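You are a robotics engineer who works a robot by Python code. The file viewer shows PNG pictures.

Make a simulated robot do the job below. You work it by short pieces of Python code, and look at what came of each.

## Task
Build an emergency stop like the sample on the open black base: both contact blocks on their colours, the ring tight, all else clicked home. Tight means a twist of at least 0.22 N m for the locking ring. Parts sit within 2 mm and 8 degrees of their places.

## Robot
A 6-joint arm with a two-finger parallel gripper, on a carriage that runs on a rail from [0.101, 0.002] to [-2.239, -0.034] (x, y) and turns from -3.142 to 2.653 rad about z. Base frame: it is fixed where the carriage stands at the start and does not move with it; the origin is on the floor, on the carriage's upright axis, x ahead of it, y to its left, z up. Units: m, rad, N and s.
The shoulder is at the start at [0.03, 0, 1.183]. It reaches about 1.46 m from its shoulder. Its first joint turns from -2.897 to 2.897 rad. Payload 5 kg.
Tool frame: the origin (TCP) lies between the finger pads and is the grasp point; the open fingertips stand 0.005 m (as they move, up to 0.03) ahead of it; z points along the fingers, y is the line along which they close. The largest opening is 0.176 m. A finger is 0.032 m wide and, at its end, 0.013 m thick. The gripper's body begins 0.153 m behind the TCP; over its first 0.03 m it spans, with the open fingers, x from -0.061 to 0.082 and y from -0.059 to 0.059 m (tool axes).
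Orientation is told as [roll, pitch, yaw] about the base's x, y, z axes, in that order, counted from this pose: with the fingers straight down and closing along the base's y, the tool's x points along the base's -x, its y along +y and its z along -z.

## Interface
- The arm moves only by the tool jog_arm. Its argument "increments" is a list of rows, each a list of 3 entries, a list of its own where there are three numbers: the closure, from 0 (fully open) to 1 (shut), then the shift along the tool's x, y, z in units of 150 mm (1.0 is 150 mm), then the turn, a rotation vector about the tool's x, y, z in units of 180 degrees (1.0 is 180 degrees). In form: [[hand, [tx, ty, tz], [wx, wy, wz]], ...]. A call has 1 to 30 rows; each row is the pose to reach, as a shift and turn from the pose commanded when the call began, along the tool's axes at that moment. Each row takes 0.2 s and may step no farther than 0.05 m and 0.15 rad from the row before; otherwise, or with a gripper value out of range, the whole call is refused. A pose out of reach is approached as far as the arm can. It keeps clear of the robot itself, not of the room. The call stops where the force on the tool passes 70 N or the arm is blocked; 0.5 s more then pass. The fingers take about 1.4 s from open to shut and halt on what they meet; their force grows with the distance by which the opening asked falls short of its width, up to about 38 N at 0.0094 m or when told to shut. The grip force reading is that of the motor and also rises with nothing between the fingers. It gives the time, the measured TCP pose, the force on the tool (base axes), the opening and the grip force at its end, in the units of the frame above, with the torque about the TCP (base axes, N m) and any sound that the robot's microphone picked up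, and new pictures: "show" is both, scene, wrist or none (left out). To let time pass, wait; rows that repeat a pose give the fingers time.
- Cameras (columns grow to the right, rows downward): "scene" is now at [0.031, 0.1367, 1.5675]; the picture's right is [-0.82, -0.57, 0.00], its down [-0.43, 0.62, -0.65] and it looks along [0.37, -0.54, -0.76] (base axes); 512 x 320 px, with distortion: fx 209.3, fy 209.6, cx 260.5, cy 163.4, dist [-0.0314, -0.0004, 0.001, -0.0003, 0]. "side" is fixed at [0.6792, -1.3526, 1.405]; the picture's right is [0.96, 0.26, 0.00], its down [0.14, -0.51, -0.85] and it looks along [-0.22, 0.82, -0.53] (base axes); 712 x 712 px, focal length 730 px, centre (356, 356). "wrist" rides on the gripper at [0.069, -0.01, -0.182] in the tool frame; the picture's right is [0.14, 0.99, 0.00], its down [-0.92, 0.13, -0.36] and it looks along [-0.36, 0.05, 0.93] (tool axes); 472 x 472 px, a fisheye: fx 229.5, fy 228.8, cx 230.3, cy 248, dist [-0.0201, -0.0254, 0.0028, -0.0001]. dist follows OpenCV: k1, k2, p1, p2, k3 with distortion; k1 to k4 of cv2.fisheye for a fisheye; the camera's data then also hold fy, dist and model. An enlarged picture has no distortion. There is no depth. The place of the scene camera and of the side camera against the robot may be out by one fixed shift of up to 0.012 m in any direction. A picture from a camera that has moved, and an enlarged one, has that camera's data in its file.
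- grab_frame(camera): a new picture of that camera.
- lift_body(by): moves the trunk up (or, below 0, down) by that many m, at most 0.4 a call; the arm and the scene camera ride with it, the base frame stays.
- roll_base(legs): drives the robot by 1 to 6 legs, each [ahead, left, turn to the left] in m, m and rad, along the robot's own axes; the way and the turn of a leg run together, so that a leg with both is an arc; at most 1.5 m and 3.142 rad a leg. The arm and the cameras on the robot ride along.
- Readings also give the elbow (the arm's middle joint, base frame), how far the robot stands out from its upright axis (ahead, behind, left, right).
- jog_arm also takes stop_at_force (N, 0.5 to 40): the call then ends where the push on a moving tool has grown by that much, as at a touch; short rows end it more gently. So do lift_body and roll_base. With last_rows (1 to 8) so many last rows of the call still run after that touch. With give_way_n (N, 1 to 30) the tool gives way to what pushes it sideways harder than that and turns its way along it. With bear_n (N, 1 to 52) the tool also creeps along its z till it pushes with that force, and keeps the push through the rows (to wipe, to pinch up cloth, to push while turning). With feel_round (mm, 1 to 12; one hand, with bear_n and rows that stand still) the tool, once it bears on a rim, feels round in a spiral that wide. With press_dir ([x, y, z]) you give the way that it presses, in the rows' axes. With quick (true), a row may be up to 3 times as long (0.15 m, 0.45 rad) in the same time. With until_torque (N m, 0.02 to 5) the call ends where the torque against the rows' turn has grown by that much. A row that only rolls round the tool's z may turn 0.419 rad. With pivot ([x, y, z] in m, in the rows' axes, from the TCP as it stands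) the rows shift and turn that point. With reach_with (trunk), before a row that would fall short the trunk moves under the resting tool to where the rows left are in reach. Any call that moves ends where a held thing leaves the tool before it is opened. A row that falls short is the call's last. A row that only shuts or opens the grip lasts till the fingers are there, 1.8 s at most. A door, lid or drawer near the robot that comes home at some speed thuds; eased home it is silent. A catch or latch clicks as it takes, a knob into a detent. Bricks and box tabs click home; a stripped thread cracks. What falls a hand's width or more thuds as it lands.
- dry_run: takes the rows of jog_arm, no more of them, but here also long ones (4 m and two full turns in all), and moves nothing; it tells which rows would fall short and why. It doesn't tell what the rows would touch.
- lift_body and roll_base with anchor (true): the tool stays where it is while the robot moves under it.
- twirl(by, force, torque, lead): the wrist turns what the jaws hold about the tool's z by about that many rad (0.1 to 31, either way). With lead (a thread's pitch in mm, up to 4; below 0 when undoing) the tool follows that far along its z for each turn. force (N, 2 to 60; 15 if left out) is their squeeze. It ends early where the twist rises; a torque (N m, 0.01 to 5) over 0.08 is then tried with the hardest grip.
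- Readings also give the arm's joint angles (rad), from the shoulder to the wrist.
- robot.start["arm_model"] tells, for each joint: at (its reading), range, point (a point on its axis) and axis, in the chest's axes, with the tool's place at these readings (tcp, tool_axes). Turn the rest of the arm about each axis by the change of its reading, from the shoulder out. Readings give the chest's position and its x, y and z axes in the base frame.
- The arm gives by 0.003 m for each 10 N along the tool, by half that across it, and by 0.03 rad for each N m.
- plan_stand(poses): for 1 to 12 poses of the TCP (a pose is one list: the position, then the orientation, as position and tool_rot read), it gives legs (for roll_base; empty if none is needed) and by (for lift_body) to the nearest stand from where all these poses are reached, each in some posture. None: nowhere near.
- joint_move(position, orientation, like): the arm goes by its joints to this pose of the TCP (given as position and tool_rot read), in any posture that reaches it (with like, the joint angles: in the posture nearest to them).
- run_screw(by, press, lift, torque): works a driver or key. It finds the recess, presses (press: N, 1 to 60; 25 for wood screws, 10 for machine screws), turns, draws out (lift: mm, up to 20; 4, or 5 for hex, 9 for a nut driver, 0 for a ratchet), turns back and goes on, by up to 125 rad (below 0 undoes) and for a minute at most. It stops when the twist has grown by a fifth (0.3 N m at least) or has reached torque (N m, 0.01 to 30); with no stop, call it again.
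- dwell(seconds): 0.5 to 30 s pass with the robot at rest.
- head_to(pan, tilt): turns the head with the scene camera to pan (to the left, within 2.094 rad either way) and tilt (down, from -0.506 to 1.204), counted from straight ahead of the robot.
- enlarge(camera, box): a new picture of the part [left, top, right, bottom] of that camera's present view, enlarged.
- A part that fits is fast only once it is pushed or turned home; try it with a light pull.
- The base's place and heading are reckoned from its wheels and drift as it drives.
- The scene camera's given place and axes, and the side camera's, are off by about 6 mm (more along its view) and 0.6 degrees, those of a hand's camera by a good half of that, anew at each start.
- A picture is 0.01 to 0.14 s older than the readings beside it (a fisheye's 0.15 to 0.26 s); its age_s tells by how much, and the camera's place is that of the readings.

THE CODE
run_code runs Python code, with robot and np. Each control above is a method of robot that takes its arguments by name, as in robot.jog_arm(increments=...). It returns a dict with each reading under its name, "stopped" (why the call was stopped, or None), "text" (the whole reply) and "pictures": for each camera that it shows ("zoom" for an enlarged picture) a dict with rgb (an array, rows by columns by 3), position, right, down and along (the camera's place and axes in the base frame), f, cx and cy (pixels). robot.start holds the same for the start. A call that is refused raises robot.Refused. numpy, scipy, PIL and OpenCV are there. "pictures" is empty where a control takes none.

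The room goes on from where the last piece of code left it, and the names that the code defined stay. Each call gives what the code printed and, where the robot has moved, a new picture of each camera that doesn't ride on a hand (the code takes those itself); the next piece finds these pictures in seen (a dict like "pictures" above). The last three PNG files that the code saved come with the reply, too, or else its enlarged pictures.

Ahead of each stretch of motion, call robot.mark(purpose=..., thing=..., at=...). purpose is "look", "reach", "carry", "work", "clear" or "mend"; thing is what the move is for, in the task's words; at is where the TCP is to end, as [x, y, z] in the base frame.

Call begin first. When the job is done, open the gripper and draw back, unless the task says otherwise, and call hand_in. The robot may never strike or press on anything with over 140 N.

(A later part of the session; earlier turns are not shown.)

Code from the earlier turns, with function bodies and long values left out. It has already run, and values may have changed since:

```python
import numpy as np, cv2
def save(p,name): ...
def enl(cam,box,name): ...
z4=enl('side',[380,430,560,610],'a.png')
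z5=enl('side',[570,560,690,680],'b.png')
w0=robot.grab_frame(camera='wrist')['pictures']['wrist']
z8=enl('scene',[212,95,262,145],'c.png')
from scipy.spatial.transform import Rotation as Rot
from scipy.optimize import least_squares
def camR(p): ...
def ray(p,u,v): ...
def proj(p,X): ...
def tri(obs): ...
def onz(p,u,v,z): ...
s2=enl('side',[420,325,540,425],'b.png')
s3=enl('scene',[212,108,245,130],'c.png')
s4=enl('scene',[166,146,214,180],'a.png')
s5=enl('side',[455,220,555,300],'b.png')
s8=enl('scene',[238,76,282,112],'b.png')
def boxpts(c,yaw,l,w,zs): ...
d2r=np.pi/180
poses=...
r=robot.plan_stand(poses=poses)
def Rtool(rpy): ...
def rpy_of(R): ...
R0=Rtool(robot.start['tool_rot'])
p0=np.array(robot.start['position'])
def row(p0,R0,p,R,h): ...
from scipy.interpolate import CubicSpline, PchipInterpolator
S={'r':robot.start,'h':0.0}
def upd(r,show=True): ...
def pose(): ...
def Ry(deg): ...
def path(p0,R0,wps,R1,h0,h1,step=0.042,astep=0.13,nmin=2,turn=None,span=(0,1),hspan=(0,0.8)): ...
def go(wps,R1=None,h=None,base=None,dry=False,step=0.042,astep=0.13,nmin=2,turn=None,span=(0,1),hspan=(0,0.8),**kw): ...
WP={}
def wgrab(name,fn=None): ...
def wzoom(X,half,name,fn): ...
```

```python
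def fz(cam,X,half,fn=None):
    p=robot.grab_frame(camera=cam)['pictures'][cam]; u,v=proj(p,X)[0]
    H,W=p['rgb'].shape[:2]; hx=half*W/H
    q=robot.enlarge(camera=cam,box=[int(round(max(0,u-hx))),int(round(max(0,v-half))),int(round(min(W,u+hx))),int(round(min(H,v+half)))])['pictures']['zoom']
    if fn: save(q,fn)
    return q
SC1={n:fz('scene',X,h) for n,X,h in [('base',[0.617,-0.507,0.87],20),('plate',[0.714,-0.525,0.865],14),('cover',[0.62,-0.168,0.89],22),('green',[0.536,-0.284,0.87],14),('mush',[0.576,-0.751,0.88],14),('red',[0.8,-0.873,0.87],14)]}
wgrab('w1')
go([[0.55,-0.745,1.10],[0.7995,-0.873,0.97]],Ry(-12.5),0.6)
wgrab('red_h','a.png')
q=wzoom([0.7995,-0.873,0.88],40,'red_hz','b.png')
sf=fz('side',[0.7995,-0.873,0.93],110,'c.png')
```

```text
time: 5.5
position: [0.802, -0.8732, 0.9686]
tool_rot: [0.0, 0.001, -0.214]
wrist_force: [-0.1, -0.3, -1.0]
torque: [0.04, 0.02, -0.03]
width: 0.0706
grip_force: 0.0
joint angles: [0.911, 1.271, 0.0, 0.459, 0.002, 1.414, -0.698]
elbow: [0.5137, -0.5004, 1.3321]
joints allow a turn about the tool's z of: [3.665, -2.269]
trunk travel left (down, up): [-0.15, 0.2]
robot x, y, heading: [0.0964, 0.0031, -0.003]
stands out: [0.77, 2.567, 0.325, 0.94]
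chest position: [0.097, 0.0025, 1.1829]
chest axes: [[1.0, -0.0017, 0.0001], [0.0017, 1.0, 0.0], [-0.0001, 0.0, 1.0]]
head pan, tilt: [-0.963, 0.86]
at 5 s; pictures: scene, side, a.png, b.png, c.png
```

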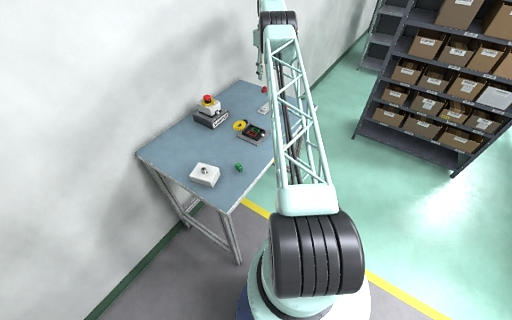

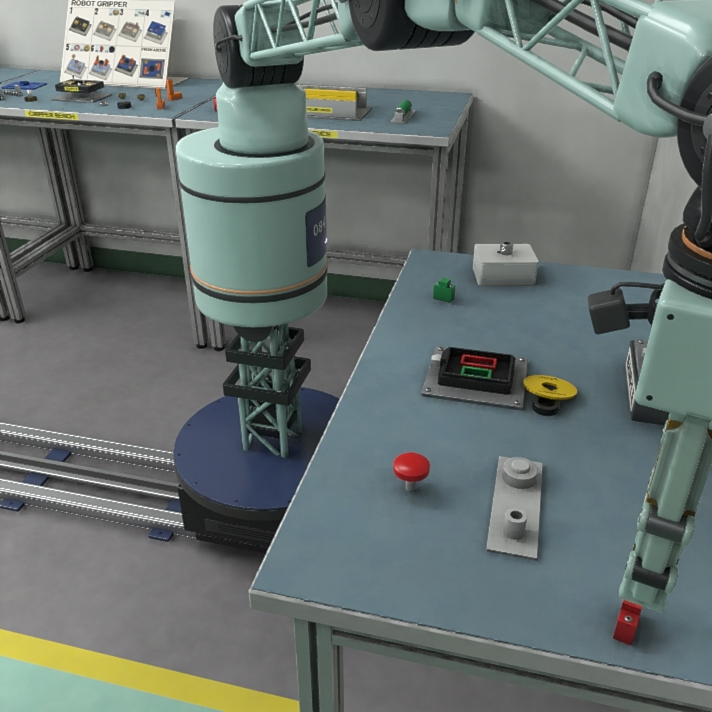

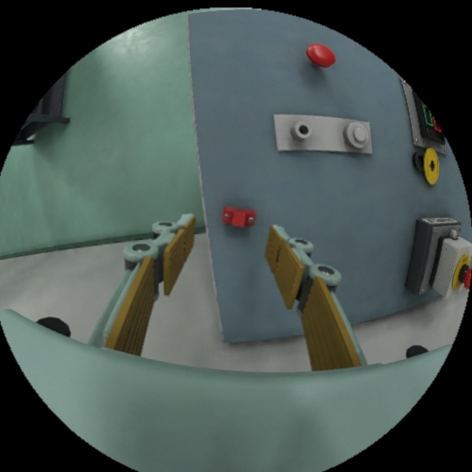

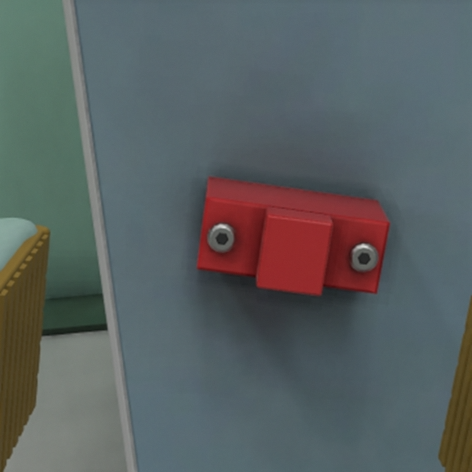

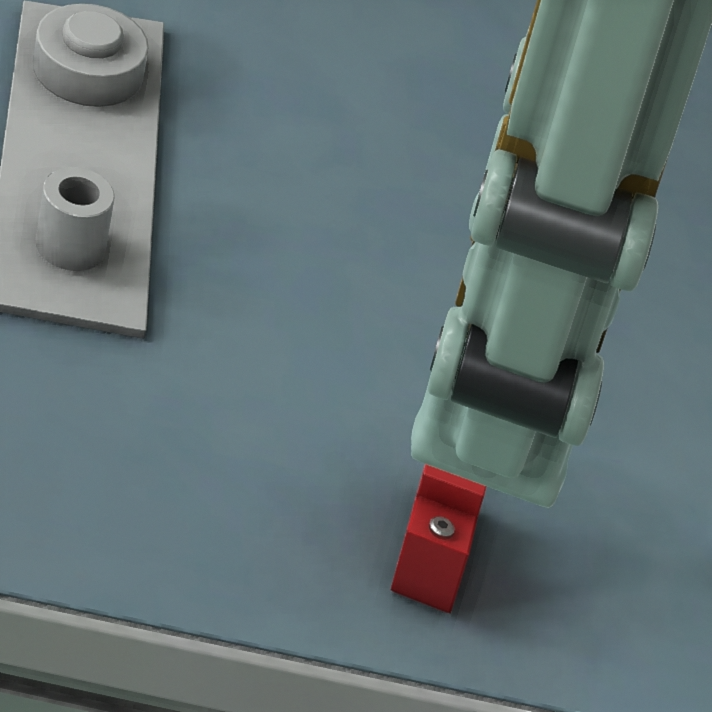

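```python
def T2B(x,pr=None):
    p,R=pr or pose(); return p+np.array(x,float)@R.T
def B2T(X,pr=None):
    p,R=pr or pose(); return (np.array(X,float)-p)@R
print({a:b for a,b in WP['red_hz'].items() if a!='rgb'})
for k in ['w1','red_h','red_hz']:
    p=WP[k]; print(k,B2T(p['position'],p['tcp']), (camR(p)@p['tcp'][1]).ravel())
qa=wzoom(T2B([0,-0.035,0.01]),40,'red_fl','a.png')
qb=wzoom(T2B([0,0.035,0.01]),40,'red_fr','b.png')
qc=wzoom([0.69,-0.747,0.87],55,'red_fix','c.png')
for q in (qa,qb,qc): print({a:b for a,b in q.items() if a not in('rgb','tcp')})
```

```text
{'position': array([ 0.7325, -0.8671,  1.153 ]), 'right': array([0.0765, 0.9971, 0.0026]), 'down': array([ 0.9292, -0.0723,  0.3625]), 'along': array([ 0.3616, -0.0253, -0.932 ]), 'f': 1293.0, 'cx': 243.6, 'cy': 414.6, 'age_s': 0.242, 'tcp': (array([ 0.802 , -0.8732,  0.9686]), array([[-0.9772,  0.2124, -0.001 ],
       [ 0.2124,  0.9772,  0.0002],
       [ 0.001 ,  0.    , -1.    ]]))}
w1 [ 0.0687 -0.009  -0.1837] [ 0.138   0.9904 -0.0002 -0.9227  0.1284 -0.3634 -0.3599  0.0503  0.9316]
red_h [ 0.0694 -0.0088 -0.1843] [ 0.137   0.9906 -0.0025 -0.923   0.1267 -0.3634 -0.3597  0.0521  0.9316]
red_hz [ 0.0694 -0.0088 -0.1843] [ 0.137   0.9906 -0.0025 -0.923   0.1267 -0.3634 -0.3597  0.0521  0.9316]
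{'position': array([ 0.7325, -0.8671,  1.153 ]), 'right': array([0.0765, 0.9971, 0.0026]), 'down': array([ 0.9292, -0.0723,  0.3625]), 'along': array([ 0.3616, -0.0253, -0.932 ]), 'f': 1267.9, 'cx': 473.4, 'cy': 302.3, 'age_s': 0.242}
{'position': array([ 0.7325, -0.8671,  1.153 ]), 'right': array([0.0765, 0.9971, 0.0026]), 'down': array([ 0.9292, -0.0723,  0.3625]), 'along': array([ 0.3616, -0.0253, -0.932 ]), 'f': 1280.3, 'cx': 19.5, 'cy': 242.0, 'age_s': 0.242}
{'position': array([ 0.7325, -0.8671,  1.153 ]), 'right': array([0.0765, 0.9971, 0.0026]), 'down': array([ 0.9292, -0.0723,  0.3625]), 'along': array([ 0.3616, -0.0253, -0.932 ]), 'f': 467.8, 'cx': -56.3, 'cy': 605.4, 'age_s': 0.242}
at 5 s; pictures: a.png, b.png, c.png
```

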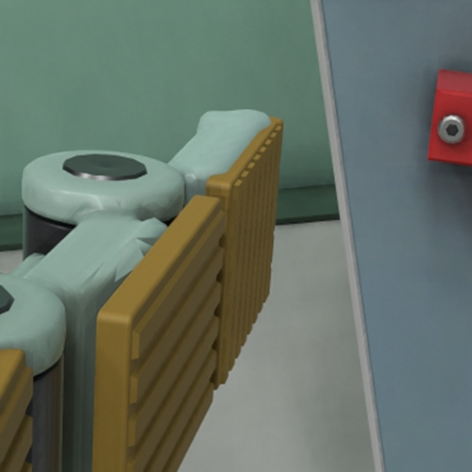

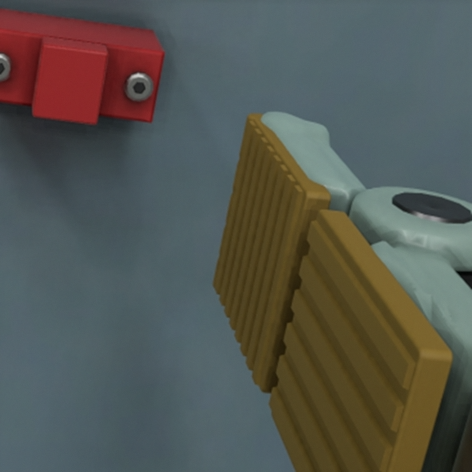

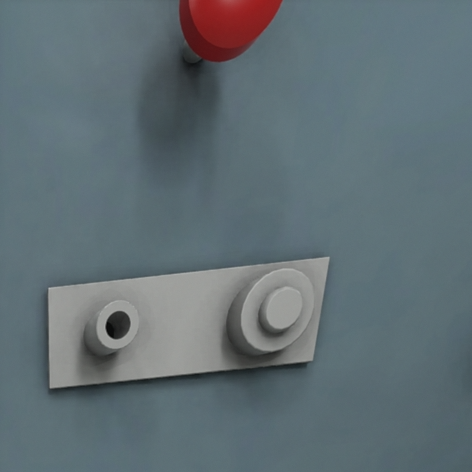

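```python
# nominal camera mount in the tool frame (mean of the readings)
CM=np.mean([camR(WP[k])@WP[k]['tcp'][1] for k in ['w1','red_h']]+[camR(w0)@R0],axis=0)
U_,_,V_=np.linalg.svd(CM); CM=U_@V_
CP=np.array([0.0692,-0.0088,-0.1839])
def tcam(q,dp=np.zeros(3),dr=np.zeros(3)):
    c=dict(q); M=CM@Rot.from_rotvec(dr).as_matrix().T
    c['position']=CP+dp; c['right'],c['down'],c['along']=M; return c
def ony(p,u,v,y):
    o,d=ray(p,u,v); return o+d*(y-o[1])/d[1]
w=0.0706
for n,q,uv,s in [('L tip near',qa,(283,120),-1),('L tip far',qa,(270,293),-1),('L top near',qa,(232,184),-1),('L top far',qa,(222,386),-1),
                 ('R tip near',qb,(247,116),1),('R tip far',qb,(214,285),1),('R top near',qb,(305,192),1),('R top far',qb,(264,393),1)]:
    o,d=ray(tcam(q),*uv)
    print(n,ony(tcam(q),*uv,s*w/2), o+d*(0.028-o[2])/d[2])
q=WP['red_hz']
for zt in [0.853,0.856]:
  def res(x):
    cx,cy,yaw,l,w,h,l2,h2=x
    B=boxpts((cx,cy),yaw,l,w,[zt,zt+h]); T=boxpts((cx,cy),yaw,l2,w,[zt+h,zt+h2])
    P=[B[3],B[2],B[7],B[6],B[4],B[5],T[7],T[6],T[4],T[5]]
    U=[(208,177),(378,200),(205,197),(389,221),(197,268),(378,293),(266,216),(332,225),(256,287),(322,295)]
    return np.r_[(proj(q,P)-U).ravel(),(h-0.0245)*3000,(h2-0.0335)*3000]
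  r=least_squares(res,[0.797,-0.876,1.35,0.04,0.016,0.024,0.0135,0.033]); print('red',r.x,np.abs(r.fun).max(), B2T([r.x[0],r.x[1],zt]))
print(tri([(q,221,236),(z5,348,345)]),tri([(q,364,258),(z5,386,194)]))
print(tri([(qc,118,324),(z4,539,336)]),tri([(qc,283,308),(z4,556,141)]))
print(tri([(qc,48,287),(z4,421,471)]),tri([(qc,329,257),(z4,471,104)]),tri([(qc,313,361),(z4,643,130)]))
```

```text
L tip near [ 0.0128 -0.0353  0.0403] [ 0.0159 -0.0338  0.028 ]
L tip far [-0.0219 -0.0353  0.0434] [-0.0158 -0.0335  0.028 ]
L top near [ 0.0162 -0.0353 -0.0129] [ 0.0035 -0.0416  0.028 ]
L top far [-0.0173 -0.0353 -0.0084] [-0.0353 -0.0408  0.028 ]
R tip near [0.019  0.0353 0.0152] [0.0157 0.0381 0.028 ]
R tip far [-0.01    0.0353  0.0133] [-0.016   0.0386  0.028 ]
R top near [ 0.0208  0.0353 -0.0275] [0.0036 0.051  0.028 ]
R top far [-0.0072  0.0353 -0.0303] [-0.0362  0.052   0.028 ]
red [ 0.8009 -0.861   1.3611  0.0401  0.0156  0.0244  0.0141  0.0335] 1.548724046105093 [0.0036 0.0117 0.1156]
red [ 0.8002 -0.861   1.361   0.0397  0.0154  0.0244  0.0139  0.0335] 1.6035814588707638 [0.0043 0.0115 0.1126]
(array([ 0.7993, -0.8766,  0.8681]), [0.0004, 0.0004]) (array([ 0.8067, -0.8448,  0.8673]), [0.0008, 0.0008])
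(array([ 0.6913, -0.77  ,  0.866 ]), [0.001, 0.001]) (array([ 0.6894, -0.6779,  0.8569]), [0.0013, 0.0013])
(array([ 0.6665, -0.8024,  0.8422]), [0.001, 0.001]) (array([ 0.6636, -0.6457,  0.8394]), [0.0011, 0.0011]) (array([ 0.7153, -0.6414,  0.8367]), [0.0007, 0.0007])
at 5 s; pictures: none, as the robot has not moved
```

```python
def ze(cam,box,fn):
    q=robot.enlarge(camera=cam,box=box)['pictures']['zoom']; q['tcp']=pose(); save(q,fn); return q
qd=ze('wrist',[395,70,465,190],'a.png')
qe=ze('wrist',[270,100,330,160],'b.png')
qf=ze('wrist',[325,105,385,165],'c.png')
for q in (qd,qe,qf): print({a:b for a,b in q.items() if a not in('rgb','tcp')})
```

```text
{'position': array([ 0.7325, -0.8671,  1.153 ]), 'right': array([0.0765, 0.9971, 0.0026]), 'down': array([ 0.9292, -0.0723,  0.3625]), 'along': array([ 0.3616, -0.0253, -0.932 ]), 'f': 259.8, 'cx': -85.3, 'cy': 557.0, 'age_s': 0.242}
{'position': array([ 0.7325, -0.8671,  1.153 ]), 'right': array([0.0765, 0.9971, 0.0026]), 'down': array([ 0.9292, -0.0723,  0.3625]), 'along': array([ 0.3616, -0.0253, -0.932 ]), 'f': 1077.8, 'cx': -171.3, 'cy': 915.3, 'age_s': 0.242}
{'position': array([ 0.7325, -0.8671,  1.153 ]), 'right': array([0.0765, 0.9971, 0.0026]), 'down': array([ 0.9292, -0.0723,  0.3625]), 'along': array([ 0.3616, -0.0253, -0.932 ]), 'f': 825.7, 'cx': -383.7, 'cy': 801.1, 'age_s': 0.242}
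at 5 s; pictures: a.png, b.png, c.png
```

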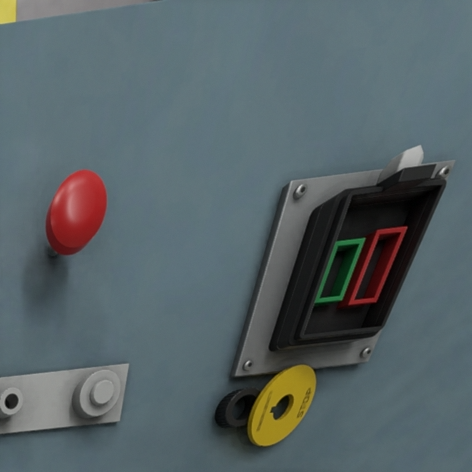

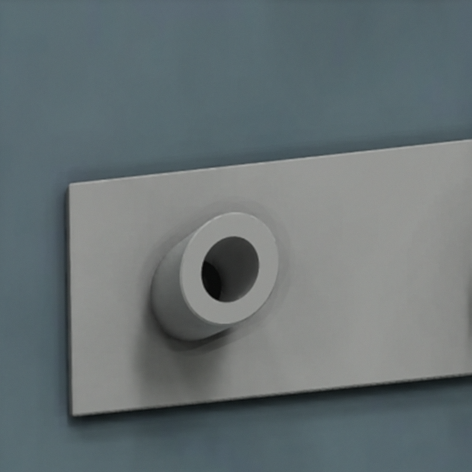

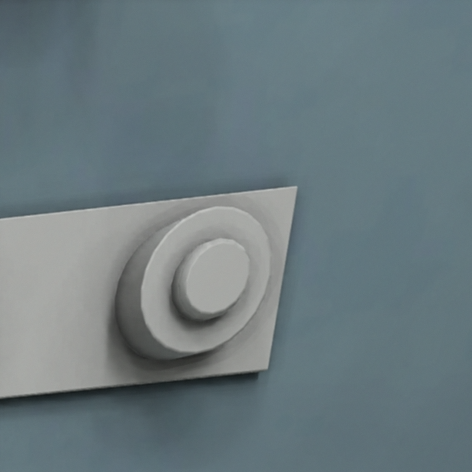

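```python
OBS=[]  # (point, camera group, picture, u, v, sigma px)
def ob(n,g,p,u,v,s=1.0): OBS.append((n,g,p,u,v,s))
for n,a,b,c in [('sc_nl',(49,438),(363,191),(301,190)),('sc_nr',(576,512),(255,145),(248,365)),('sc_fr',(606,259),(171,213),(367,351)),('sc_fl',(122,196),(285,266),(445,170))]:
    ob(n,'side',s2,*a,1.5); ob(n,'scene',z8,*b,1.0); ob(n,'w:red_h',qd,*c,1.0)
ob('sc_nr','scene',s3,374,137,1.5); ob('sc_fr','scene',s3,189,293,1.5)
ob('tube','side',z4,539,336); ob('tube','scene',s8,240,164); ob('tube','w:red_h',qe,230,268)
ob('post','side',z4,556,141); ob('post','scene',s8,168,233); ob('post','w:red_h',qf,218,276,1.5)
ob('fx1','side',z4,421,471); ob('fx1','scene',s8,296,188); ob('fx1','w:red_h',qe,69,183)
ob('fx2','side',z4,471,104); ob('fx2','scene',s8,170,294); ob('fx2','w:red_h',qf,297,186)
ob('fx3','side',z4,643,130); ob('fx3','scene',s8,110,269); ob('fx3','w:red_h',qf,268,370)
ob('fx4','side',z4,622,506); ob('fx4','w:red_h',qe,73,416)
ob('rs1','side',z5,348,345); ob('rs1','scene',s8,206,59); ob('rs1','w:red_h',WP['red_hz'],221,236)
ob('rs2','side',z5,386,194); ob('rs2','scene',s8,173,74); ob('rs2','w:red_h',WP['red_hz'],364,258)
ob('neck','side',s5,371,236); ob('neck','scene',s4,227,123)
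FOBS=[('red_h',0.0706,[(qa,283,120,1,-1),(qa,270,293,-1,-1),(qb,247,116,1,1),(qb,214,285,-1,1)])]
def shifted(p,dp,dr):
    c=dict(p); M=camR(p)@Rot.from_rotvec(dr).as_matrix().T
    c['position']=np.array(p['position'])+dp; c['right'],c['down'],c['along']=M; return c
def toolframe(p):
    R=camR(p).T@CM; return np.array(p['position'])-R@CP,R
CAL={}
def fix(p,g=None,cal=None):
    cal=cal or CAL
    if g in('side','scene'): return shifted(p,cal[g][:3],cal[g][3:])
    t,R=toolframe(p); e=cal.get(g,np.zeros(6))
    return shifted(p,R@cal['wrist'][:3]+e[:3],R@cal['wrist'][3:]+e[3:])
def ba(verbose=True):
    names=sorted({o[0] for o in OBS}); groups=['side','scene','wrist']+sorted({o[1] for o in OBS if o[1].startswith('w:')})
    X0=[PTS[n] if n in PTS else tri([(o[2],o[3],o[4]) for o in OBS if o[0]==n])[0] for n in names]
    nG=6*len(groups); nP=3*len(names)
    x0=np.r_[np.zeros(nG),np.ravel(X0),np.zeros(3),0.0155,np.full(len(FOBS),0.026)]
    def res(x):
        cal={g:x[6*i:6*i+6] for i,g in enumerate(groups)}; P=x[nG:nG+nP].reshape(-1,3); sh=x[nG+nP:nG+nP+3]; a=x[nG+nP+3]; zt=x[nG+nP+4:]
        r=[]; cache={}
        for n,g,p,u,v,s in OBS:
            k=(id(p),g)
            if k not in cache: cache[k]=fix(p,g,cal)
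            r+=list((proj(cache[k],P[names.index(n)])[0]-(u,v))/s)
        for i,(nm,w,L) in enumerate(FOBS):
            for q,u,v,sx,sy in L:
                r+=list((proj(tcam(q,cal['wrist'][:3],cal['wrist'][3:]),[sx*a,sy*(w/2+0.0002),zt[i]])[0]-(u,v))/2.0)
        for g in groups:
            c=cal[g]
            if g in('side','scene'): r+=list((c[:3]-sh)/0.005)+list(c[3:]/0.007)
            elif g=='wrist': r+=list(c[:3]/0.0025)+list(c[3:]/0.004)
            else: r+=list(c[:3]/0.0004)+list(c[3:]/0.001)
        r+=list(sh/0.007)
        for f in CONS: r+=list(np.atleast_1d(f({n:P[i] for i,n in enumerate(names)},zt)))
        return np.array(r)
    r=least_squares(res,x0,x_scale=0.001); x=r.x
    sd=np.sqrt(np.diag(np.linalg.inv(r.jac.T@r.jac)))
    for i,g in enumerate(groups): CAL[g]=x[6*i:6*i+6]
    for i,n in enumerate(names): PTS[n]=x[nG+3*i:nG+3*i+3]
    if verbose:
        for i,g in enumerate(groups): print(g,CAL[g],'sd',sd[6*i:6*i+6])
        for i,n in enumerate(names): print(n,PTS[n],'sd',sd[nG+3*i:nG+3*i+3])
        print('shift,a,ztip',x[nG+nP:],sd[nG+nP:],'cost',r.cost,'n',len(r.fun)-len(x))
        for i,o in enumerate(OBS):
            if np.abs(r.fun[2*i:2*i+2]).max()>2: print('  big',o[0],o[1],r.fun[2*i:2*i+2])
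PTS={}
CONS=[lambda P,zt:[(P[a][2]-P['sc_nl'][2])/0.0002 for a in('sc_nr','sc_fr','sc_fl')],
      lambda P,zt:[(P[a][2]-P['fx1'][2])/0.0002 for a in('fx2','fx3','fx4')],
      lambda P,zt:(P['rs1'][2]-P['rs2'][2])/0.0002]
ba()
```

```text
side [ 0.0002  0.0088  0.001  -0.0003 -0.0019  0.0009] sd [0.0024 0.0025 0.0035 0.0026 0.0035 0.0027]
scene [-0.0016  0.007  -0.0018  0.006  -0.0042  0.0014] sd [0.0047 0.0049 0.0046 0.003  0.0039 0.0026]
wrist [-0.0021 -0.0029 -0.     -0.0038  0.0056  0.0005] sd [0.0007 0.0006 0.0024 0.0027 0.003  0.0024]
w:red_h [ 0.     -0.      0.      0.0004  0.0003 -0.0001] sd [0.0004 0.0004 0.0004 0.001  0.001  0.001 ]
fx1 [ 0.6685 -0.8066  0.8557] sd [0.0008 0.0007 0.0029]
fx2 [ 0.6658 -0.657   0.8556] sd [0.0009 0.0012 0.0029]
fx3 [ 0.7156 -0.6558  0.8557] sd [0.0009 0.0012 0.0029]
fx4 [ 0.7185 -0.8053  0.8558] sd [0.0007 0.0007 0.003 ]
neck [ 0.6213 -0.1556  0.9137] sd [0.002  0.0031 0.0031]
post [ 0.6908 -0.6892  0.8738] sd [0.0008 0.0011 0.0029]
rs1 [ 0.7971 -0.8781  0.8805] sd [0.0007 0.0005 0.0029]
rs2 [ 0.804  -0.8477  0.8805] sd [0.0008 0.0006 0.0029]
sc_fl [ 0.5587 -0.4405  0.8603] sd [0.0015 0.0021 0.0029]
sc_fr [ 0.6747 -0.438   0.8603] sd [0.0013 0.002  0.0029]
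sc_nl [ 0.5611 -0.5485  0.8604] sd [0.0013 0.0017 0.0029]
sc_nr [ 0.6766 -0.5465  0.8605] sd [0.0011 0.0016 0.0029]
tube [ 0.6927 -0.7763  0.8804] sd [0.0007 0.0008 0.0029]
shift,a,ztip [-0.0005  0.0063 -0.0003  0.0156  0.0253] [0.0039 0.0036 0.0042 0.0002 0.0026] cost 20.028308331127704 n 52
at 5 s; pictures: none, as the robot has not moved
```

```python
def basefit():
    P=np.array([PTS[k] for k in('sc_nl','sc_nr','sc_fr','sc_fl')]); c=P.mean(0)
    e=(P[1]-P[0])+(P[2]-P[3]); f=(P[3]-P[0])+(P[2]-P[1])
    return c,(np.arctan2(e[1],e[0])+np.arctan2(f[1],f[0])-np.pi/2)/2
bc,byaw=basefit(); print(bc,byaw/d2r)
S2=fix(s2,'side')
def fitrect(cam,U,idx,x0,c=None):
    def res(x): 
        B=boxpts(bc[:2],byaw,x[0],x[1],[x[2]]); return (proj(cam,[B[i] for i in idx])-U).ravel()
    r=least_squares(res,x0); return r.x,np.abs(r.fun).max()
print('rim inner',fitrect(S2,[(136,339),(520,392),(541,237),(178,195)],[0,1,2,3],[0.08,0.06,0.877]))
print('plate top',fitrect(S2,[(9,461),(610,545),(639,256),(96,186)],[0,1,2,3],[0.13,0.12,0.858]))
Rb=np.array([[np.cos(byaw),-np.sin(byaw),0],[np.sin(byaw),np.cos(byaw),0],[0,0,1]])
def inb(X): return (np.array(X)-np.r_[bc[:2],0])@Rb
QD=fix(qd,'w:red_h'); S3=fix(s3,'scene')
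for n,a,b,c in [('red far-left',(253,236),(407,227),(430,304)),('red far-right',(455,261),(376,301),(308,261)),('red near-left',(241,285),(378,230),(449,274)),('red near-right',(445,309),(348,305),(345,229)),
   ('green far-left',(254,304),(365,238),(452,259)),('green far-right',(425,326),(342,300),(368,220))]:
    X,e=tri([(S2,*a),(QD,*b)]); print(n,inb(X),e, inb(tri([(S2,*a),(S3,*c)])[0]))
# floor from the inside of the red frame
for z in [0.862,0.863,0.864,0.865,0.866]: print(z,inb(onz(S2,262,281,z)),inb(onz(S2,265,245,0.871)),inb(onz(S2,441,266,0.871)),inb(onz(S2,172,237,z)))
```

```text
[ 0.6178 -0.4934  0.8604] 1.134292154272511
rim inner (array([0.0849, 0.0659, 0.876 ]), np.float64(2.570390428908496))
plate top (array([0.1312, 0.1222, 0.858 ]), np.float64(1.6573875893136574))
red far-left [-0.0235  0.0289  0.8694] [0.0, 0.0] [-0.0254  0.0217  0.8721]
red far-right [0.0238 0.0224 0.8738] [0.0001, 0.0001] [0.0236 0.0263 0.8712]
red near-left [-0.0235  0.0055  0.8701] [0.0001, 0.0001] [-0.0233  0.0039  0.8709]
red near-right [0.0235 0.003  0.872 ] [0.0003, 0.0003] [0.0234 0.0048 0.8713]
green far-left [-0.0194 -0.0029  0.8706] [0.0, 0.0] [-0.0193 -0.0034  0.8709]
green far-right [ 0.0195 -0.0031  0.871 ] [0.0001, 0.0001] [ 0.0195 -0.0038  0.8714]
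0.862 [-0.0199  0.0212  0.862 ] [-0.0201  0.0228  0.871 ] [0.0207 0.0237 0.871 ] [-0.0432  0.0356  0.862 ]
0.863 [-0.0198  0.0196  0.863 ] [-0.0201  0.0228  0.871 ] [0.0207 0.0237 0.871 ] [-0.043  0.034  0.863]
0.864 [-0.0196  0.018   0.864 ] [-0.0201  0.0228  0.871 ] [0.0207 0.0237 0.871 ] [-0.0429  0.0323  0.864 ]
0.865 [-0.0195  0.0164  0.865 ] [-0.0201  0.0228  0.871 ] [0.0207 0.0237 0.871 ] [-0.0427  0.0307  0.865 ]
0.866 [-0.0194  0.0148  0.866 ] [-0.0201  0.0228  0.871 ] [0.0207 0.0237 0.871 ] [-0.0425  0.0291  0.866 ]
at 5 s; pictures: none, as the robot has not moved
```

```python
robot.mark(purpose='reach',thing='red contact block',at=[0.8006,-0.8629,0.896])
go([[0.8006,-0.8632,0.93],[0.8006,-0.8629,0.896]],Ry(-12.3),0.68,step=0.025)
q=wzoom(T2B([0,0,0.025]),45,'red_g','a.png')
sf2=fz('side',[0.8,-0.873,0.885],60,'b.png')
```

```text
time: 6.7
position: [0.799, -0.8642, 0.8978]
tool_rot: [-0.001, -0.003, -0.215]
wrist_force: [0.1, 0.4, -0.5]
torque: [-0.01, -0.01, 0.01]
width: 0.056
grip_force: 0.0
joint angles: [0.909, 1.269, 0.0, 0.616, 0.002, 1.253, -0.696]
elbow: [0.5185, -0.4966, 1.3331]
joints allow a turn about the tool's z of: [3.665, -2.269]
trunk travel left (down, up): [-0.15, 0.2]
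robot x, y, heading: [0.0964, 0.0031, -0.003]
stands out: [0.767, 2.567, 0.325, 0.93]
chest position: [0.0971, 0.0026, 1.1828]
chest axes: [[1.0, -0.0017, 0.0], [0.0017, 1.0, 0.0], [0.0, 0.0, 1.0]]
head pan, tilt: [-0.963, 0.86]
at 7 s; pictures: scene, side, a.png, b.png
```

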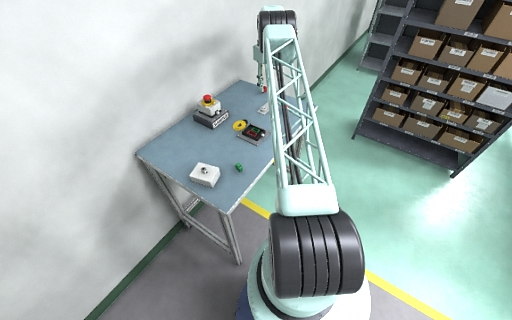

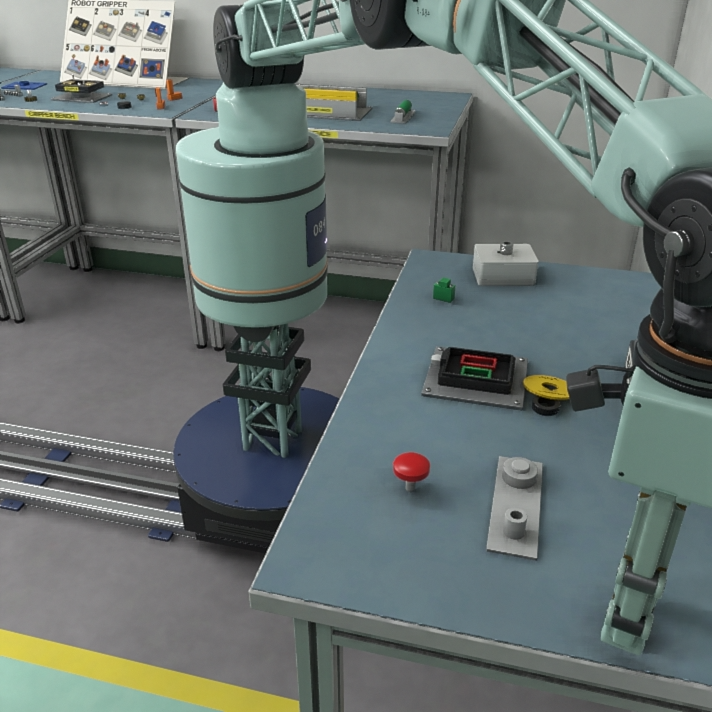

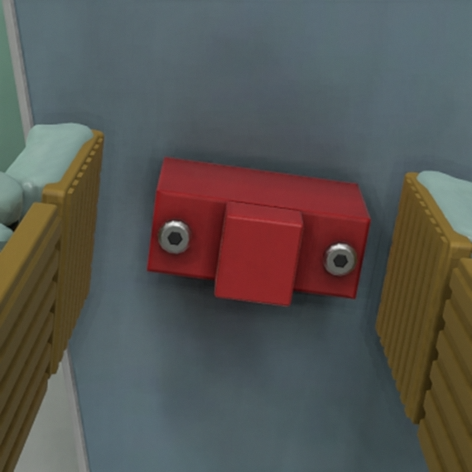

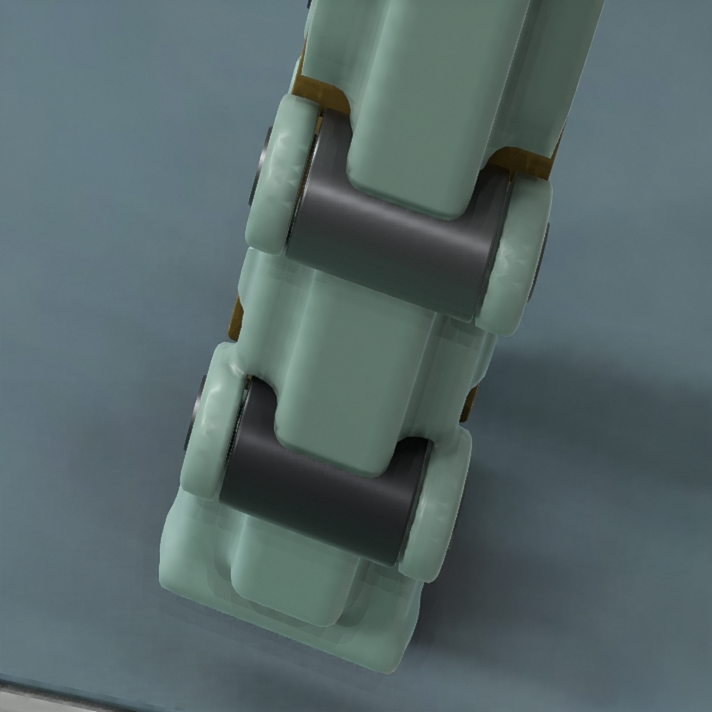

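```python
q=WP['red_g']
ob('rs1','w:red_g',q,174,238); ob('rs2','w:red_g',q,340,260)
FOBS.append(('red_g',0.056,[(q,103,132,1,-1),(q,89,287,-1,-1),(q,405,174,1,1),(q,376,330,-1,1)]))
ba()
print(toolframe(q))
tf=toolframe(q)
print(B2T(PTS['rs1'],tf),B2T(PTS['rs2'],tf))
def fitblock(cam,idx,U,x0,l,w=0.016,h=0.0245,l2=0.0135,h2=0.0335):
    def res(x):
        B=boxpts(x[:2],x[3],l,w,[x[2],x[2]+h])+boxpts(x[:2],x[3],l2,w,[x[2]+h,x[2]+h2])
        return (proj(cam,[B[i] for i in idx])-U).ravel()
    r=least_squares(res,x0); return r.x,np.abs(r.fun).max()
x,e=fitblock(fix(q,'w:red_g'),[3,2,7,6,4,5,15,14,12,13],[(163,157),(359,183),(156,192),(370,221),(147,270),(356,298),(224,217),(303,226),(215,298),(291,306)],[0.8,-0.863,0.853,1.35],0.04)
print(x,e,B2T(x[:3],tf))
```

```text
side [ 0.0007  0.0077  0.0016 -0.0008 -0.0009  0.0017] sd [0.0024 0.0024 0.0034 0.0025 0.0034 0.0026]
scene [-0.0036  0.0081 -0.0017  0.0062 -0.0039  0.0022] sd [0.0046 0.0048 0.0046 0.003  0.0039 0.0025]
wrist [-0.0023 -0.0027  0.0001 -0.0027  0.006  -0.0004] sd [0.0007 0.0006 0.0024 0.0026 0.0029 0.0022]
w:red_g [ 0.0002 -0.0001  0.0002 -0.0001 -0.0003 -0.0001] sd [0.0003 0.0003 0.0004 0.001  0.001  0.001 ]
w:red_h [-0.0002  0.0001 -0.0002  0.0006  0.0007 -0.0001] sd [0.0003 0.0003 0.0004 0.0009 0.0009 0.001 ]
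fx1 [ 0.668  -0.8064  0.8544] sd [0.0006 0.0006 0.0029]
fx2 [ 0.6652 -0.6565  0.8543] sd [0.0008 0.0011 0.0029]
fx3 [ 0.715  -0.6552  0.8544] sd [0.0007 0.0011 0.0029]
fx4 [ 0.7181 -0.8051  0.8544] sd [0.0005 0.0005 0.0029]
neck [ 0.6203 -0.1543  0.9127] sd [0.0019 0.003  0.003 ]
post [ 0.6903 -0.6887  0.8725] sd [0.0007 0.001  0.0029]
rs1 [ 0.7971 -0.8778  0.8791] sd [0.0006 0.0004 0.0029]
rs2 [ 0.8038 -0.8476  0.8791] sd [0.0006 0.0004 0.0029]
sc_fl [ 0.5576 -0.4397  0.8591] sd [0.0013 0.002  0.0029]
sc_fr [ 0.6739 -0.4372  0.8591] sd [0.0012 0.0019 0.0029]
sc_nl [ 0.5601 -0.5478  0.8592] sd [0.0012 0.0016 0.0029]
sc_nr [ 0.6759 -0.5458  0.8592] sd [0.0009 0.0015 0.0029]
tube [ 0.6923 -0.776   0.8791] sd [0.0006 0.0007 0.0029]
shift,a,ztip [-0.0011  0.0063 -0.      0.0156  0.0252  0.0261] [0.0038 0.0036 0.0042 0.0001 0.0026 0.0026] cost 25.983231080725393 n 63
(array([ 0.7998, -0.8648,  0.8958]), array([[-0.9771,  0.2127,  0.0041],
       [ 0.2126,  0.9771, -0.0032],
       [-0.0046, -0.0023, -1.0001]]))
[-0.     -0.0133  0.0167] [-0.0002  0.0177  0.0166]
[ 0.8016 -0.8627  0.8494  1.3596] 3.104715060850026 [-0.0011  0.0026  0.0464]
at 7 s; pictures: none, as the robot has not moved
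```

```python
def rest():
    p=robot.grab_frame(camera='wrist')['pictures']['wrist']; t,R=toolframe(p)
    U,_,V=np.linalg.svd(R); return t,U@V
print(rest()[0],rpy_of(rest()[1]))
def trow(h,t=(0,0,0),w=(0,0,0)): return [float(h),[float(a)/0.15 for a in t],[float(a)/np.pi for a in w]]
robot.mark(purpose='reach',thing='red contact block',at=[0.8003,-0.8627,0.8945])
t=(0,0.0022,0.0015)
r=upd(robot.jog_arm(increments=[trow(0.72,t),trow(0.76,t),trow(1.0,t)])); S['h']=1.0
print(rest()[0],rpy_of(rest()[1]))
q=wzoom(T2B([0,0,0.025]),40,'red_c','a.png')
```

```text
[ 0.7998 -0.8648  0.8958] [-0.0023 -0.0046 -0.2143]
time: 8.0
position: [0.7987, -0.8626, 0.8977]
tool_rot: [-0.001, -0.005, -0.215]
wrist_force: [0.0, -0.6, -0.7]
mean force: [-0.1, 0.19, 0.15]
torque: [-0.02, 0.0, 0.02]
width: 0.0398
grip_force: 37.5
joint angles: [0.908, 1.262, 0.0, 0.635, 0.002, 1.239, -0.695]
elbow: [0.5151, -0.4985, 1.3391]
joints allow a turn about the tool's z of: [3.665, -2.269]
trunk travel left (down, up): [-0.15, 0.2]
robot x, y, heading: [0.0964, 0.0031, -0.003]
stands out: [0.767, 2.567, 0.325, 0.928]
chest position: [0.0971, 0.0025, 1.1828]
chest axes: [[1.0, -0.0017, 0.0], [0.0017, 1.0, 0.0], [0.0, 0.0, 1.0]]
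head pan, tilt: [-0.963, 0.86]
[ 0.7991 -0.8633  0.8952] [-0.0036 -0.0054 -0.2162]
at 8 s; pictures: scene, side, a.png
```

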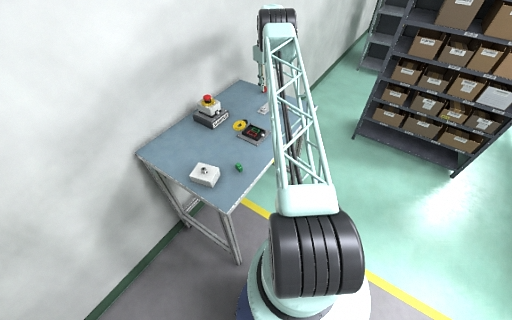

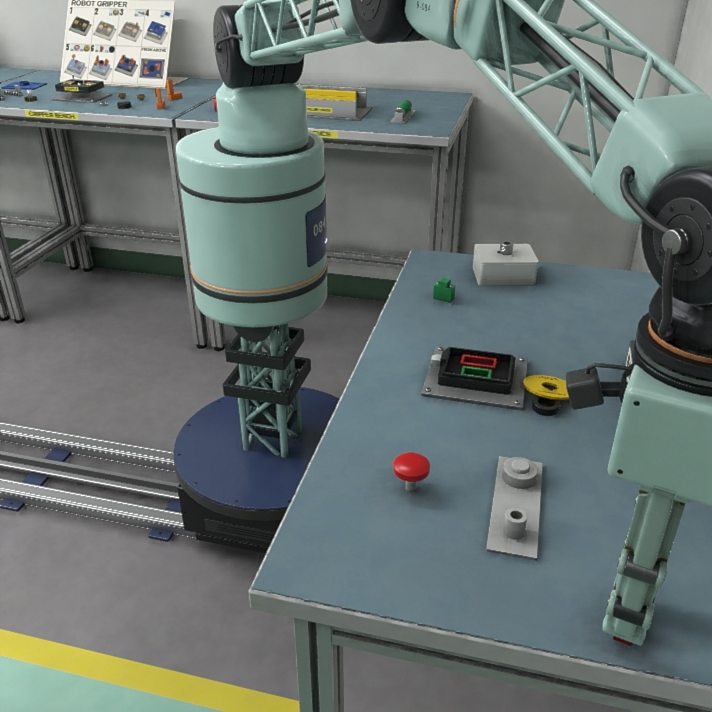

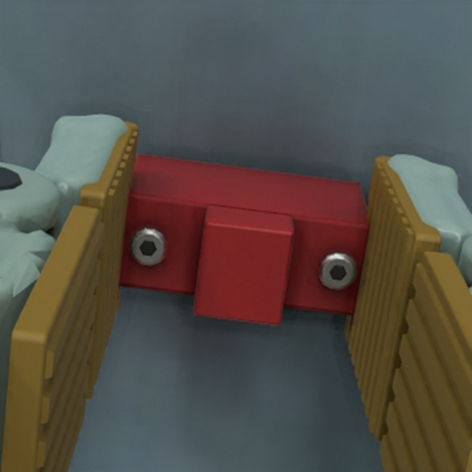

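```python
bc,byaw=basefit(); Rb=Rot.from_rotvec([0,0,byaw]).as_matrix()
def onb(x,y,z): return np.r_[bc[:2],0]+Rb@[x,y,z]
tgt=onb(0,0.015,0.932); print(tgt,byaw/d2r)
robot.mark(purpose='carry',thing='red contact block',at=list(map(float,onb(0,0.015,0.905))))
go([[0.797,-0.859,0.935],[0.76,-0.79,0.975],[0.65,-0.55,0.975],tgt+[0.002,-0.005,0.018],tgt],Ry(byaw/d2r-90),1.0,span=(0.1,0.85))
print(rest()[0],rpy_of(rest()[1]))
wgrab('red_p','c.png')
q=wzoom(onb(0,0.0,0.87),75,'red_pz','a.png')
q2=wzoom(T2B([0,0,0.04]),40,'red_pz2','b.png')
```

```text
[ 0.6166 -0.4776  0.932 ] 1.1472918955261797
time: 11.7
position: [0.6171, -0.478, 0.9309]
tool_rot: [-0.005, 0.001, -1.552]
wrist_force: [-0.6, 0.6, -0.6]
torque: [-0.01, -0.01, 0.02]
width: 0.0398
grip_force: 37.1
joint angles: [0.77, 0.668, 0.0, 2.012, -0.009, 0.464, 0.787]
elbow: [0.4388, -0.3037, 1.6654]
joints allow a turn about the tool's z of: [2.094, -3.665]
trunk travel left (down, up): [-0.15, 0.2]
robot x, y, heading: [0.0964, 0.0032, -0.003]
stands out: [0.595, 2.567, 0.325, 0.55]
chest position: [0.097, 0.0026, 1.1828]
chest axes: [[1.0, -0.0017, 0.0001], [0.0017, 1.0, 0.0], [-0.0001, 0.0, 1.0]]
head pan, tilt: [-0.963, 0.86]
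[ 0.6173 -0.4776  0.9306] [-0.0044  0.0012 -1.5503]
at 12 s; pictures: scene, side, c.png, a.png, b.png
```

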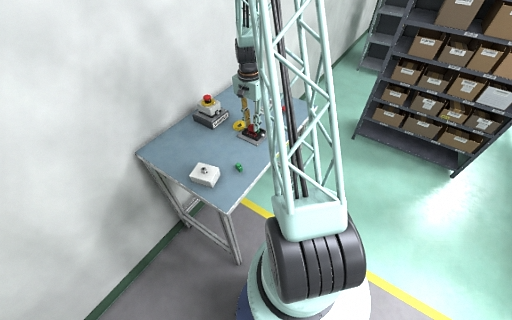

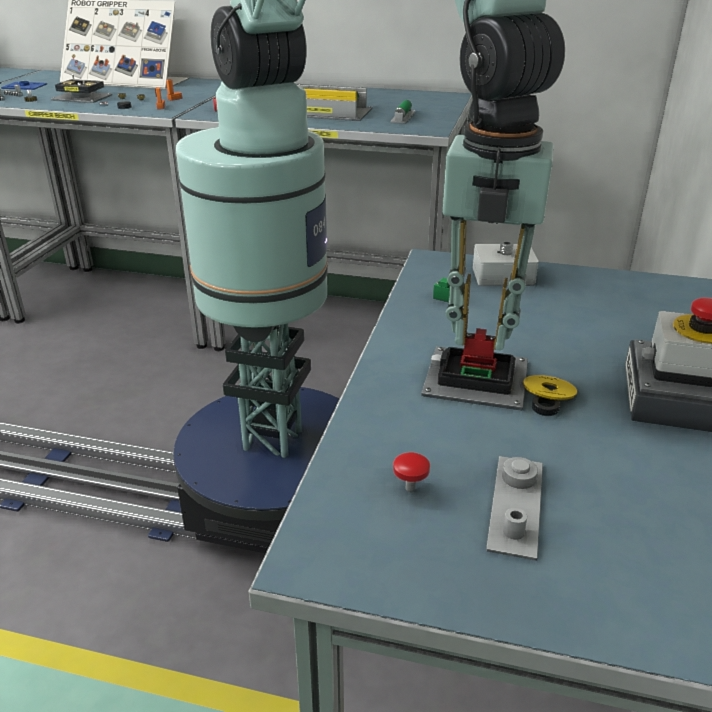

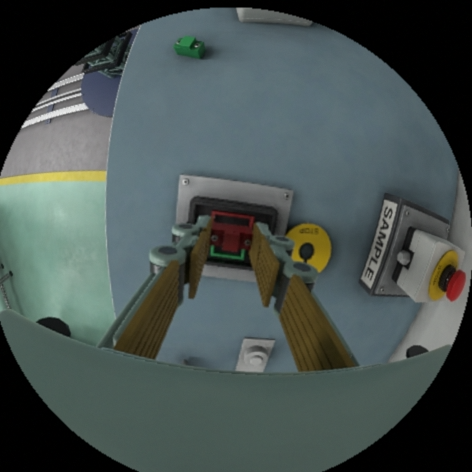

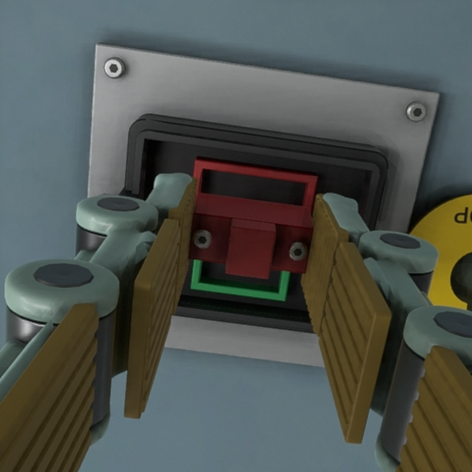

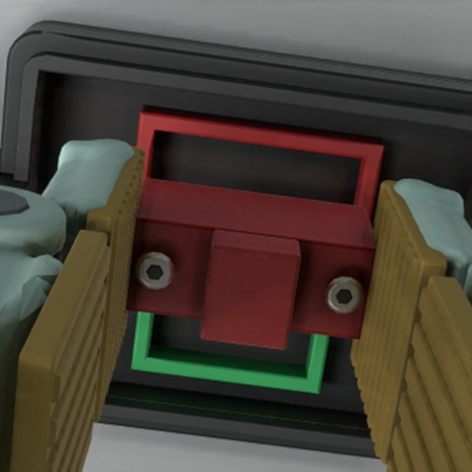

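```python
qa=wzoom(PTS['sc_fl'],30,'rp_a','a.png')
qb=wzoom(PTS['sc_fr'],30,'rp_b','b.png')
sg=fz('side',onb(0,0.0,0.885),45,'c.png')
qg=wzoom([0.535,-0.272,0.87],22,'rp_green','g.png'); import os; os.rename('g.png','g_png.bak')
print(proj(fix(qa,'wrist'),PTS['sc_fl']),proj(fix(qb,'wrist'),PTS['sc_fr']))
```

```text
[[294.2684 230.4235]] [[265.2582 228.8955]]
at 12 s; pictures: a.png, b.png, c.png
```

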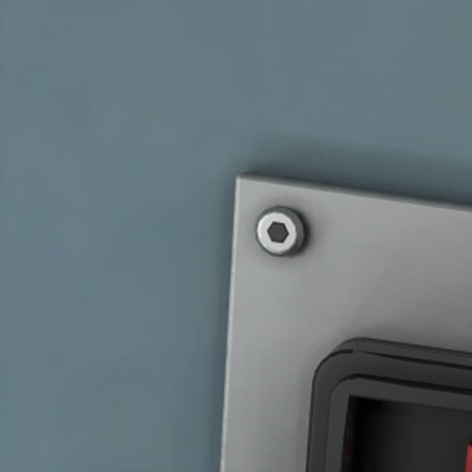

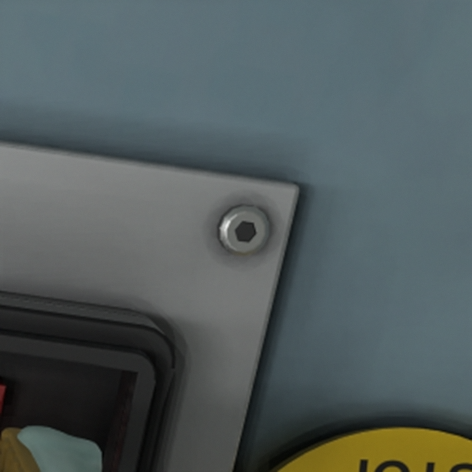

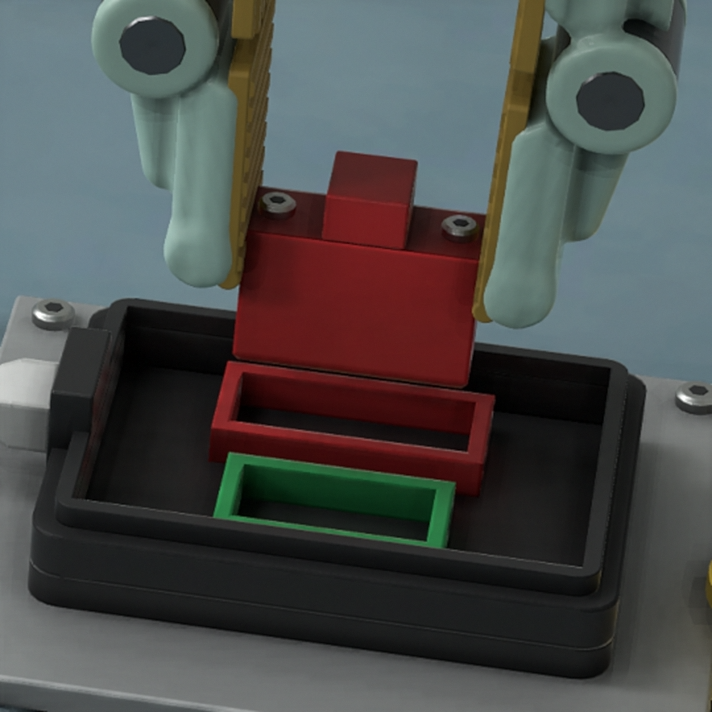

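```python
q=WP['red_pz2']
ob('sc_fl','w:red_p',qa,278,232); ob('sc_fr','w:red_p',qb,245,231)
ob('sc_fl','side',sg,53,307,2); ob('sc_fr','side',sg,698,392,2)
# frames: outer top corners (+y side: f, -y side: n)
ob('rf_fl','side',sg,227,362,1.5); ob('rf_fl','w:red_p',q,141,113,1.5)
ob('rf_fr','side',sg,495,395,1.5); ob('rf_fr','w:red_p',q,384,146,1.5)
ob('rf_il','side',sg,242,372,1.5); ob('rf_il','w:red_p',q,156,130,1.5)
ob('rf_ir','side',sg,476,401,1.5); ob('rf_ir','w:red_p',q,363,158,1.5)
ob('hs1','side',sg,278,201,1.5); ob('hs1','w:red_p',q,155,271)
ob('hs2','side',sg,459,224,1.5); ob('hs2','w:red_p',q,344,296)
ob('hb_l','side',sg,336,151,2); ob('hb_l','w:red_p',q,213,246,2)
ob('hb_r','side',sg,418,160,2); ob('hb_r','w:red_p',q,301,257,2)
qc2=WP['red_c']
FOBS.append(('red_c',0.0398,[(qc2,138,125,1,-1),(qc2,375,159,1,1),(qc2,346,337,-1,1)]))
ba()
bc,byaw=basefit(); Rb=Rot.from_rotvec([0,0,byaw]).as_matrix(); print(bc,byaw/d2r)
for k in ['rf_fl','rf_fr','rf_il','rf_ir','hs1','hs2','hb_l','hb_r']: print(k,inb(PTS[k]),B2T(PTS[k],rest()))
SG=fix(sg,'side')
print([inb(onz(SG,*uv,PTS['rf_fl'][2])) for uv in [(211,422),(487,456),(233,418),(467,447),(227,453),(455,483)]])
```

```text
side [ 0.0004  0.007   0.0022 -0.0013  0.0005 -0.0007] sd [0.0018 0.0015 0.0033 0.0023 0.0025 0.0016]
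scene [-0.0037  0.0141 -0.0015  0.0059 -0.0047 -0.0005] sd [0.0038 0.0025 0.0043 0.0028 0.0038 0.002 ]
wrist [-0.0019 -0.0025  0.0001 -0.0027  0.0051  0.002 ] sd [0.0006 0.0005 0.0024 0.0022 0.0026 0.0016]
w:red_g [ 0.0003 -0.0001  0.0002 -0.     -0.0004 -0.0001] sd [0.0003 0.0003 0.0004 0.001  0.0009 0.001 ]
w:red_h [-0.      0.0002 -0.0003  0.0006  0.0005 -0.0005] sd [0.0003 0.0003 0.0004 0.0009 0.0009 0.0009]
w:red_p [-0.0002 -0.0001  0.0001 -0.0002  0.0001 -0.0001] sd [0.0004 0.0004 0.0004 0.001  0.001  0.001 ]
fx1 [ 0.6681 -0.8057  0.8529] sd [0.0005 0.0004 0.0026]
fx2 [ 0.6657 -0.6552  0.8529] sd [0.0004 0.0006 0.0026]
fx3 [ 0.7157 -0.6541  0.853 ] sd [0.0004 0.0006 0.0026]
fx4 [ 0.7184 -0.8045  0.853 ] sd [0.0004 0.0004 0.0026]
hb_l [ 0.61   -0.4727  0.9181] sd [0.0005 0.0006 0.0025]
hb_r [ 0.6239 -0.4723  0.9182] sd [0.0005 0.0006 0.0025]
hs1 [ 0.6015 -0.4805  0.9113] sd [0.0005 0.0005 0.0025]
hs2 [ 0.6327 -0.48    0.9112] sd [0.0005 0.0005 0.0025]
neck [ 0.6219 -0.1511  0.9112] sd [0.0009 0.0011 0.0027]
post [ 0.6908 -0.6875  0.8711] sd [0.0004 0.0006 0.0026]
rf_fl [ 0.5939 -0.4644  0.8681] sd [0.0005 0.0006 0.0025]
rf_fr [ 0.6408 -0.4634  0.8683] sd [0.0005 0.0006 0.0025]
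rf_il [ 0.597  -0.4672  0.8682] sd [0.0005 0.0006 0.0025]
rf_ir [ 0.6376 -0.4663  0.8683] sd [0.0005 0.0006 0.0025]
rs1 [ 0.7975 -0.8778  0.8778] sd [0.0005 0.0004 0.0026]
rs2 [ 0.8043 -0.8474  0.8778] sd [0.0005 0.0004 0.0026]
sc_fl [ 0.5585 -0.437   0.8576] sd [0.0005 0.0006 0.0026]
sc_fr [ 0.6751 -0.435   0.8575] sd [0.0005 0.0005 0.0026]
sc_nl [ 0.5605 -0.5457  0.8576] sd [0.0006 0.0007 0.0026]
sc_nr [ 0.6767 -0.5441  0.8577] sd [0.0005 0.0006 0.0026]
tube [ 0.6925 -0.7752  0.8777] sd [0.0004 0.0005 0.0026]
shift,a,ztip [-0.0013  0.0084  0.0003  0.0157  0.0256  0.0265  0.0257] [0.0036 0.0034 0.0041 0.0001 0.0025 0.0026 0.0026] cost 38.295166217291005 n 84
[ 0.6177 -0.4905  0.8576] 0.9228670526449106
rf_fl [-0.0234  0.0264  0.8681] [ 0.0136 -0.0229  0.0626]
rf_fr [0.0235 0.0267 0.8683] [0.0137 0.0241 0.0622]
rf_il [-0.0203  0.0236  0.8682] [ 0.0108 -0.0198  0.0625]
rf_ir [0.0202 0.0238 0.8683] [0.0108 0.0208 0.0622]
hs1 [-0.016   0.0102  0.9113] [-0.0026 -0.0158  0.0193]
hs2 [0.0151 0.0102 0.9112] [-0.0027  0.0154  0.0193]
hb_l [-0.0074  0.0179  0.9181] [ 0.0051 -0.0072  0.0125]
hb_r [0.0065 0.0181 0.9182] [0.0052 0.0068 0.0124]
[array([-0.0237,  0.0059,  0.8681]), array([0.024 , 0.0067, 0.8681]), array([-0.0201,  0.0082,  0.8681]), array([0.0204, 0.0088, 0.8681]), array([-0.0197, -0.0034,  0.8681]), array([ 0.0195, -0.0033,  0.8681])]
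at 12 s; pictures: none, as the robot has not moved
```

```python
def fitblock6(obs,x0,l,w=0.016,h=0.0245,l2=0.0138,h2=0.0332):
    L=np.array(boxpts((0,0),0,l,w,[0,h])+boxpts((0,0),0,l2,w,[h,h2])+[[-(l/2-0.0045),0,h+0.0018],[l/2-0.0045,0,h+0.0018]])
    def res(x):
        P=L@Rot.from_euler('xyz',x[3:]).as_matrix().T+x[:3]
        return np.concatenate([(proj(c,P[idx])-U).ravel() for c,idx,U in obs])
    r=least_squares(res,x0); return r.x,np.abs(r.fun).max()
x,e=fitblock6([(SG,[0,1,5,8,9,12,13,14,15,16,17],[(234,356),(469,388),(477,260),(322,240),(404,249),(326,195),(410,204),(418,160),(336,151),(278,201),(459,224)]),
   (fix(q,'w:red_p'),[16,17,15,14,12,13,2,6],[(155,271),(344,296),(213,246),(301,257),(199,339),(286,349),(366,205),(376,249)])],[0.617,-0.48,0.885,0,0,0.02],0.0398)
print(x,e,inb(x[:3]),B2T(x[:3],rest()))
def rel(d,dR=None,h=None,n=3,**kw):
    """shift d (base axes) and turn dR (rotation vector, base axes) from the commanded pose"""
    p,R=rest(); t=R.T@np.array(d,float); w=np.zeros(3) if dR is None else R.T@np.array(dR,float)
    h1=S['h'] if h is None else h
    rows=[trow(S['h']+(h1-S['h'])*(i+1)/n,t*(i+1)/n,w*(i+1)/n) for i in range(n)]
    r=robot.jog_arm(increments=rows,**kw); S['h']=h1; return upd(r)
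```

```text
[ 0.6171 -0.4801  0.8848  0.005  -0.0014  0.0211] 5.177526360835998 [-0.0004  0.0103  0.8848] [-0.0026 -0.0001  0.0457]
at 12 s; pictures: none, as the robot has not moved
```

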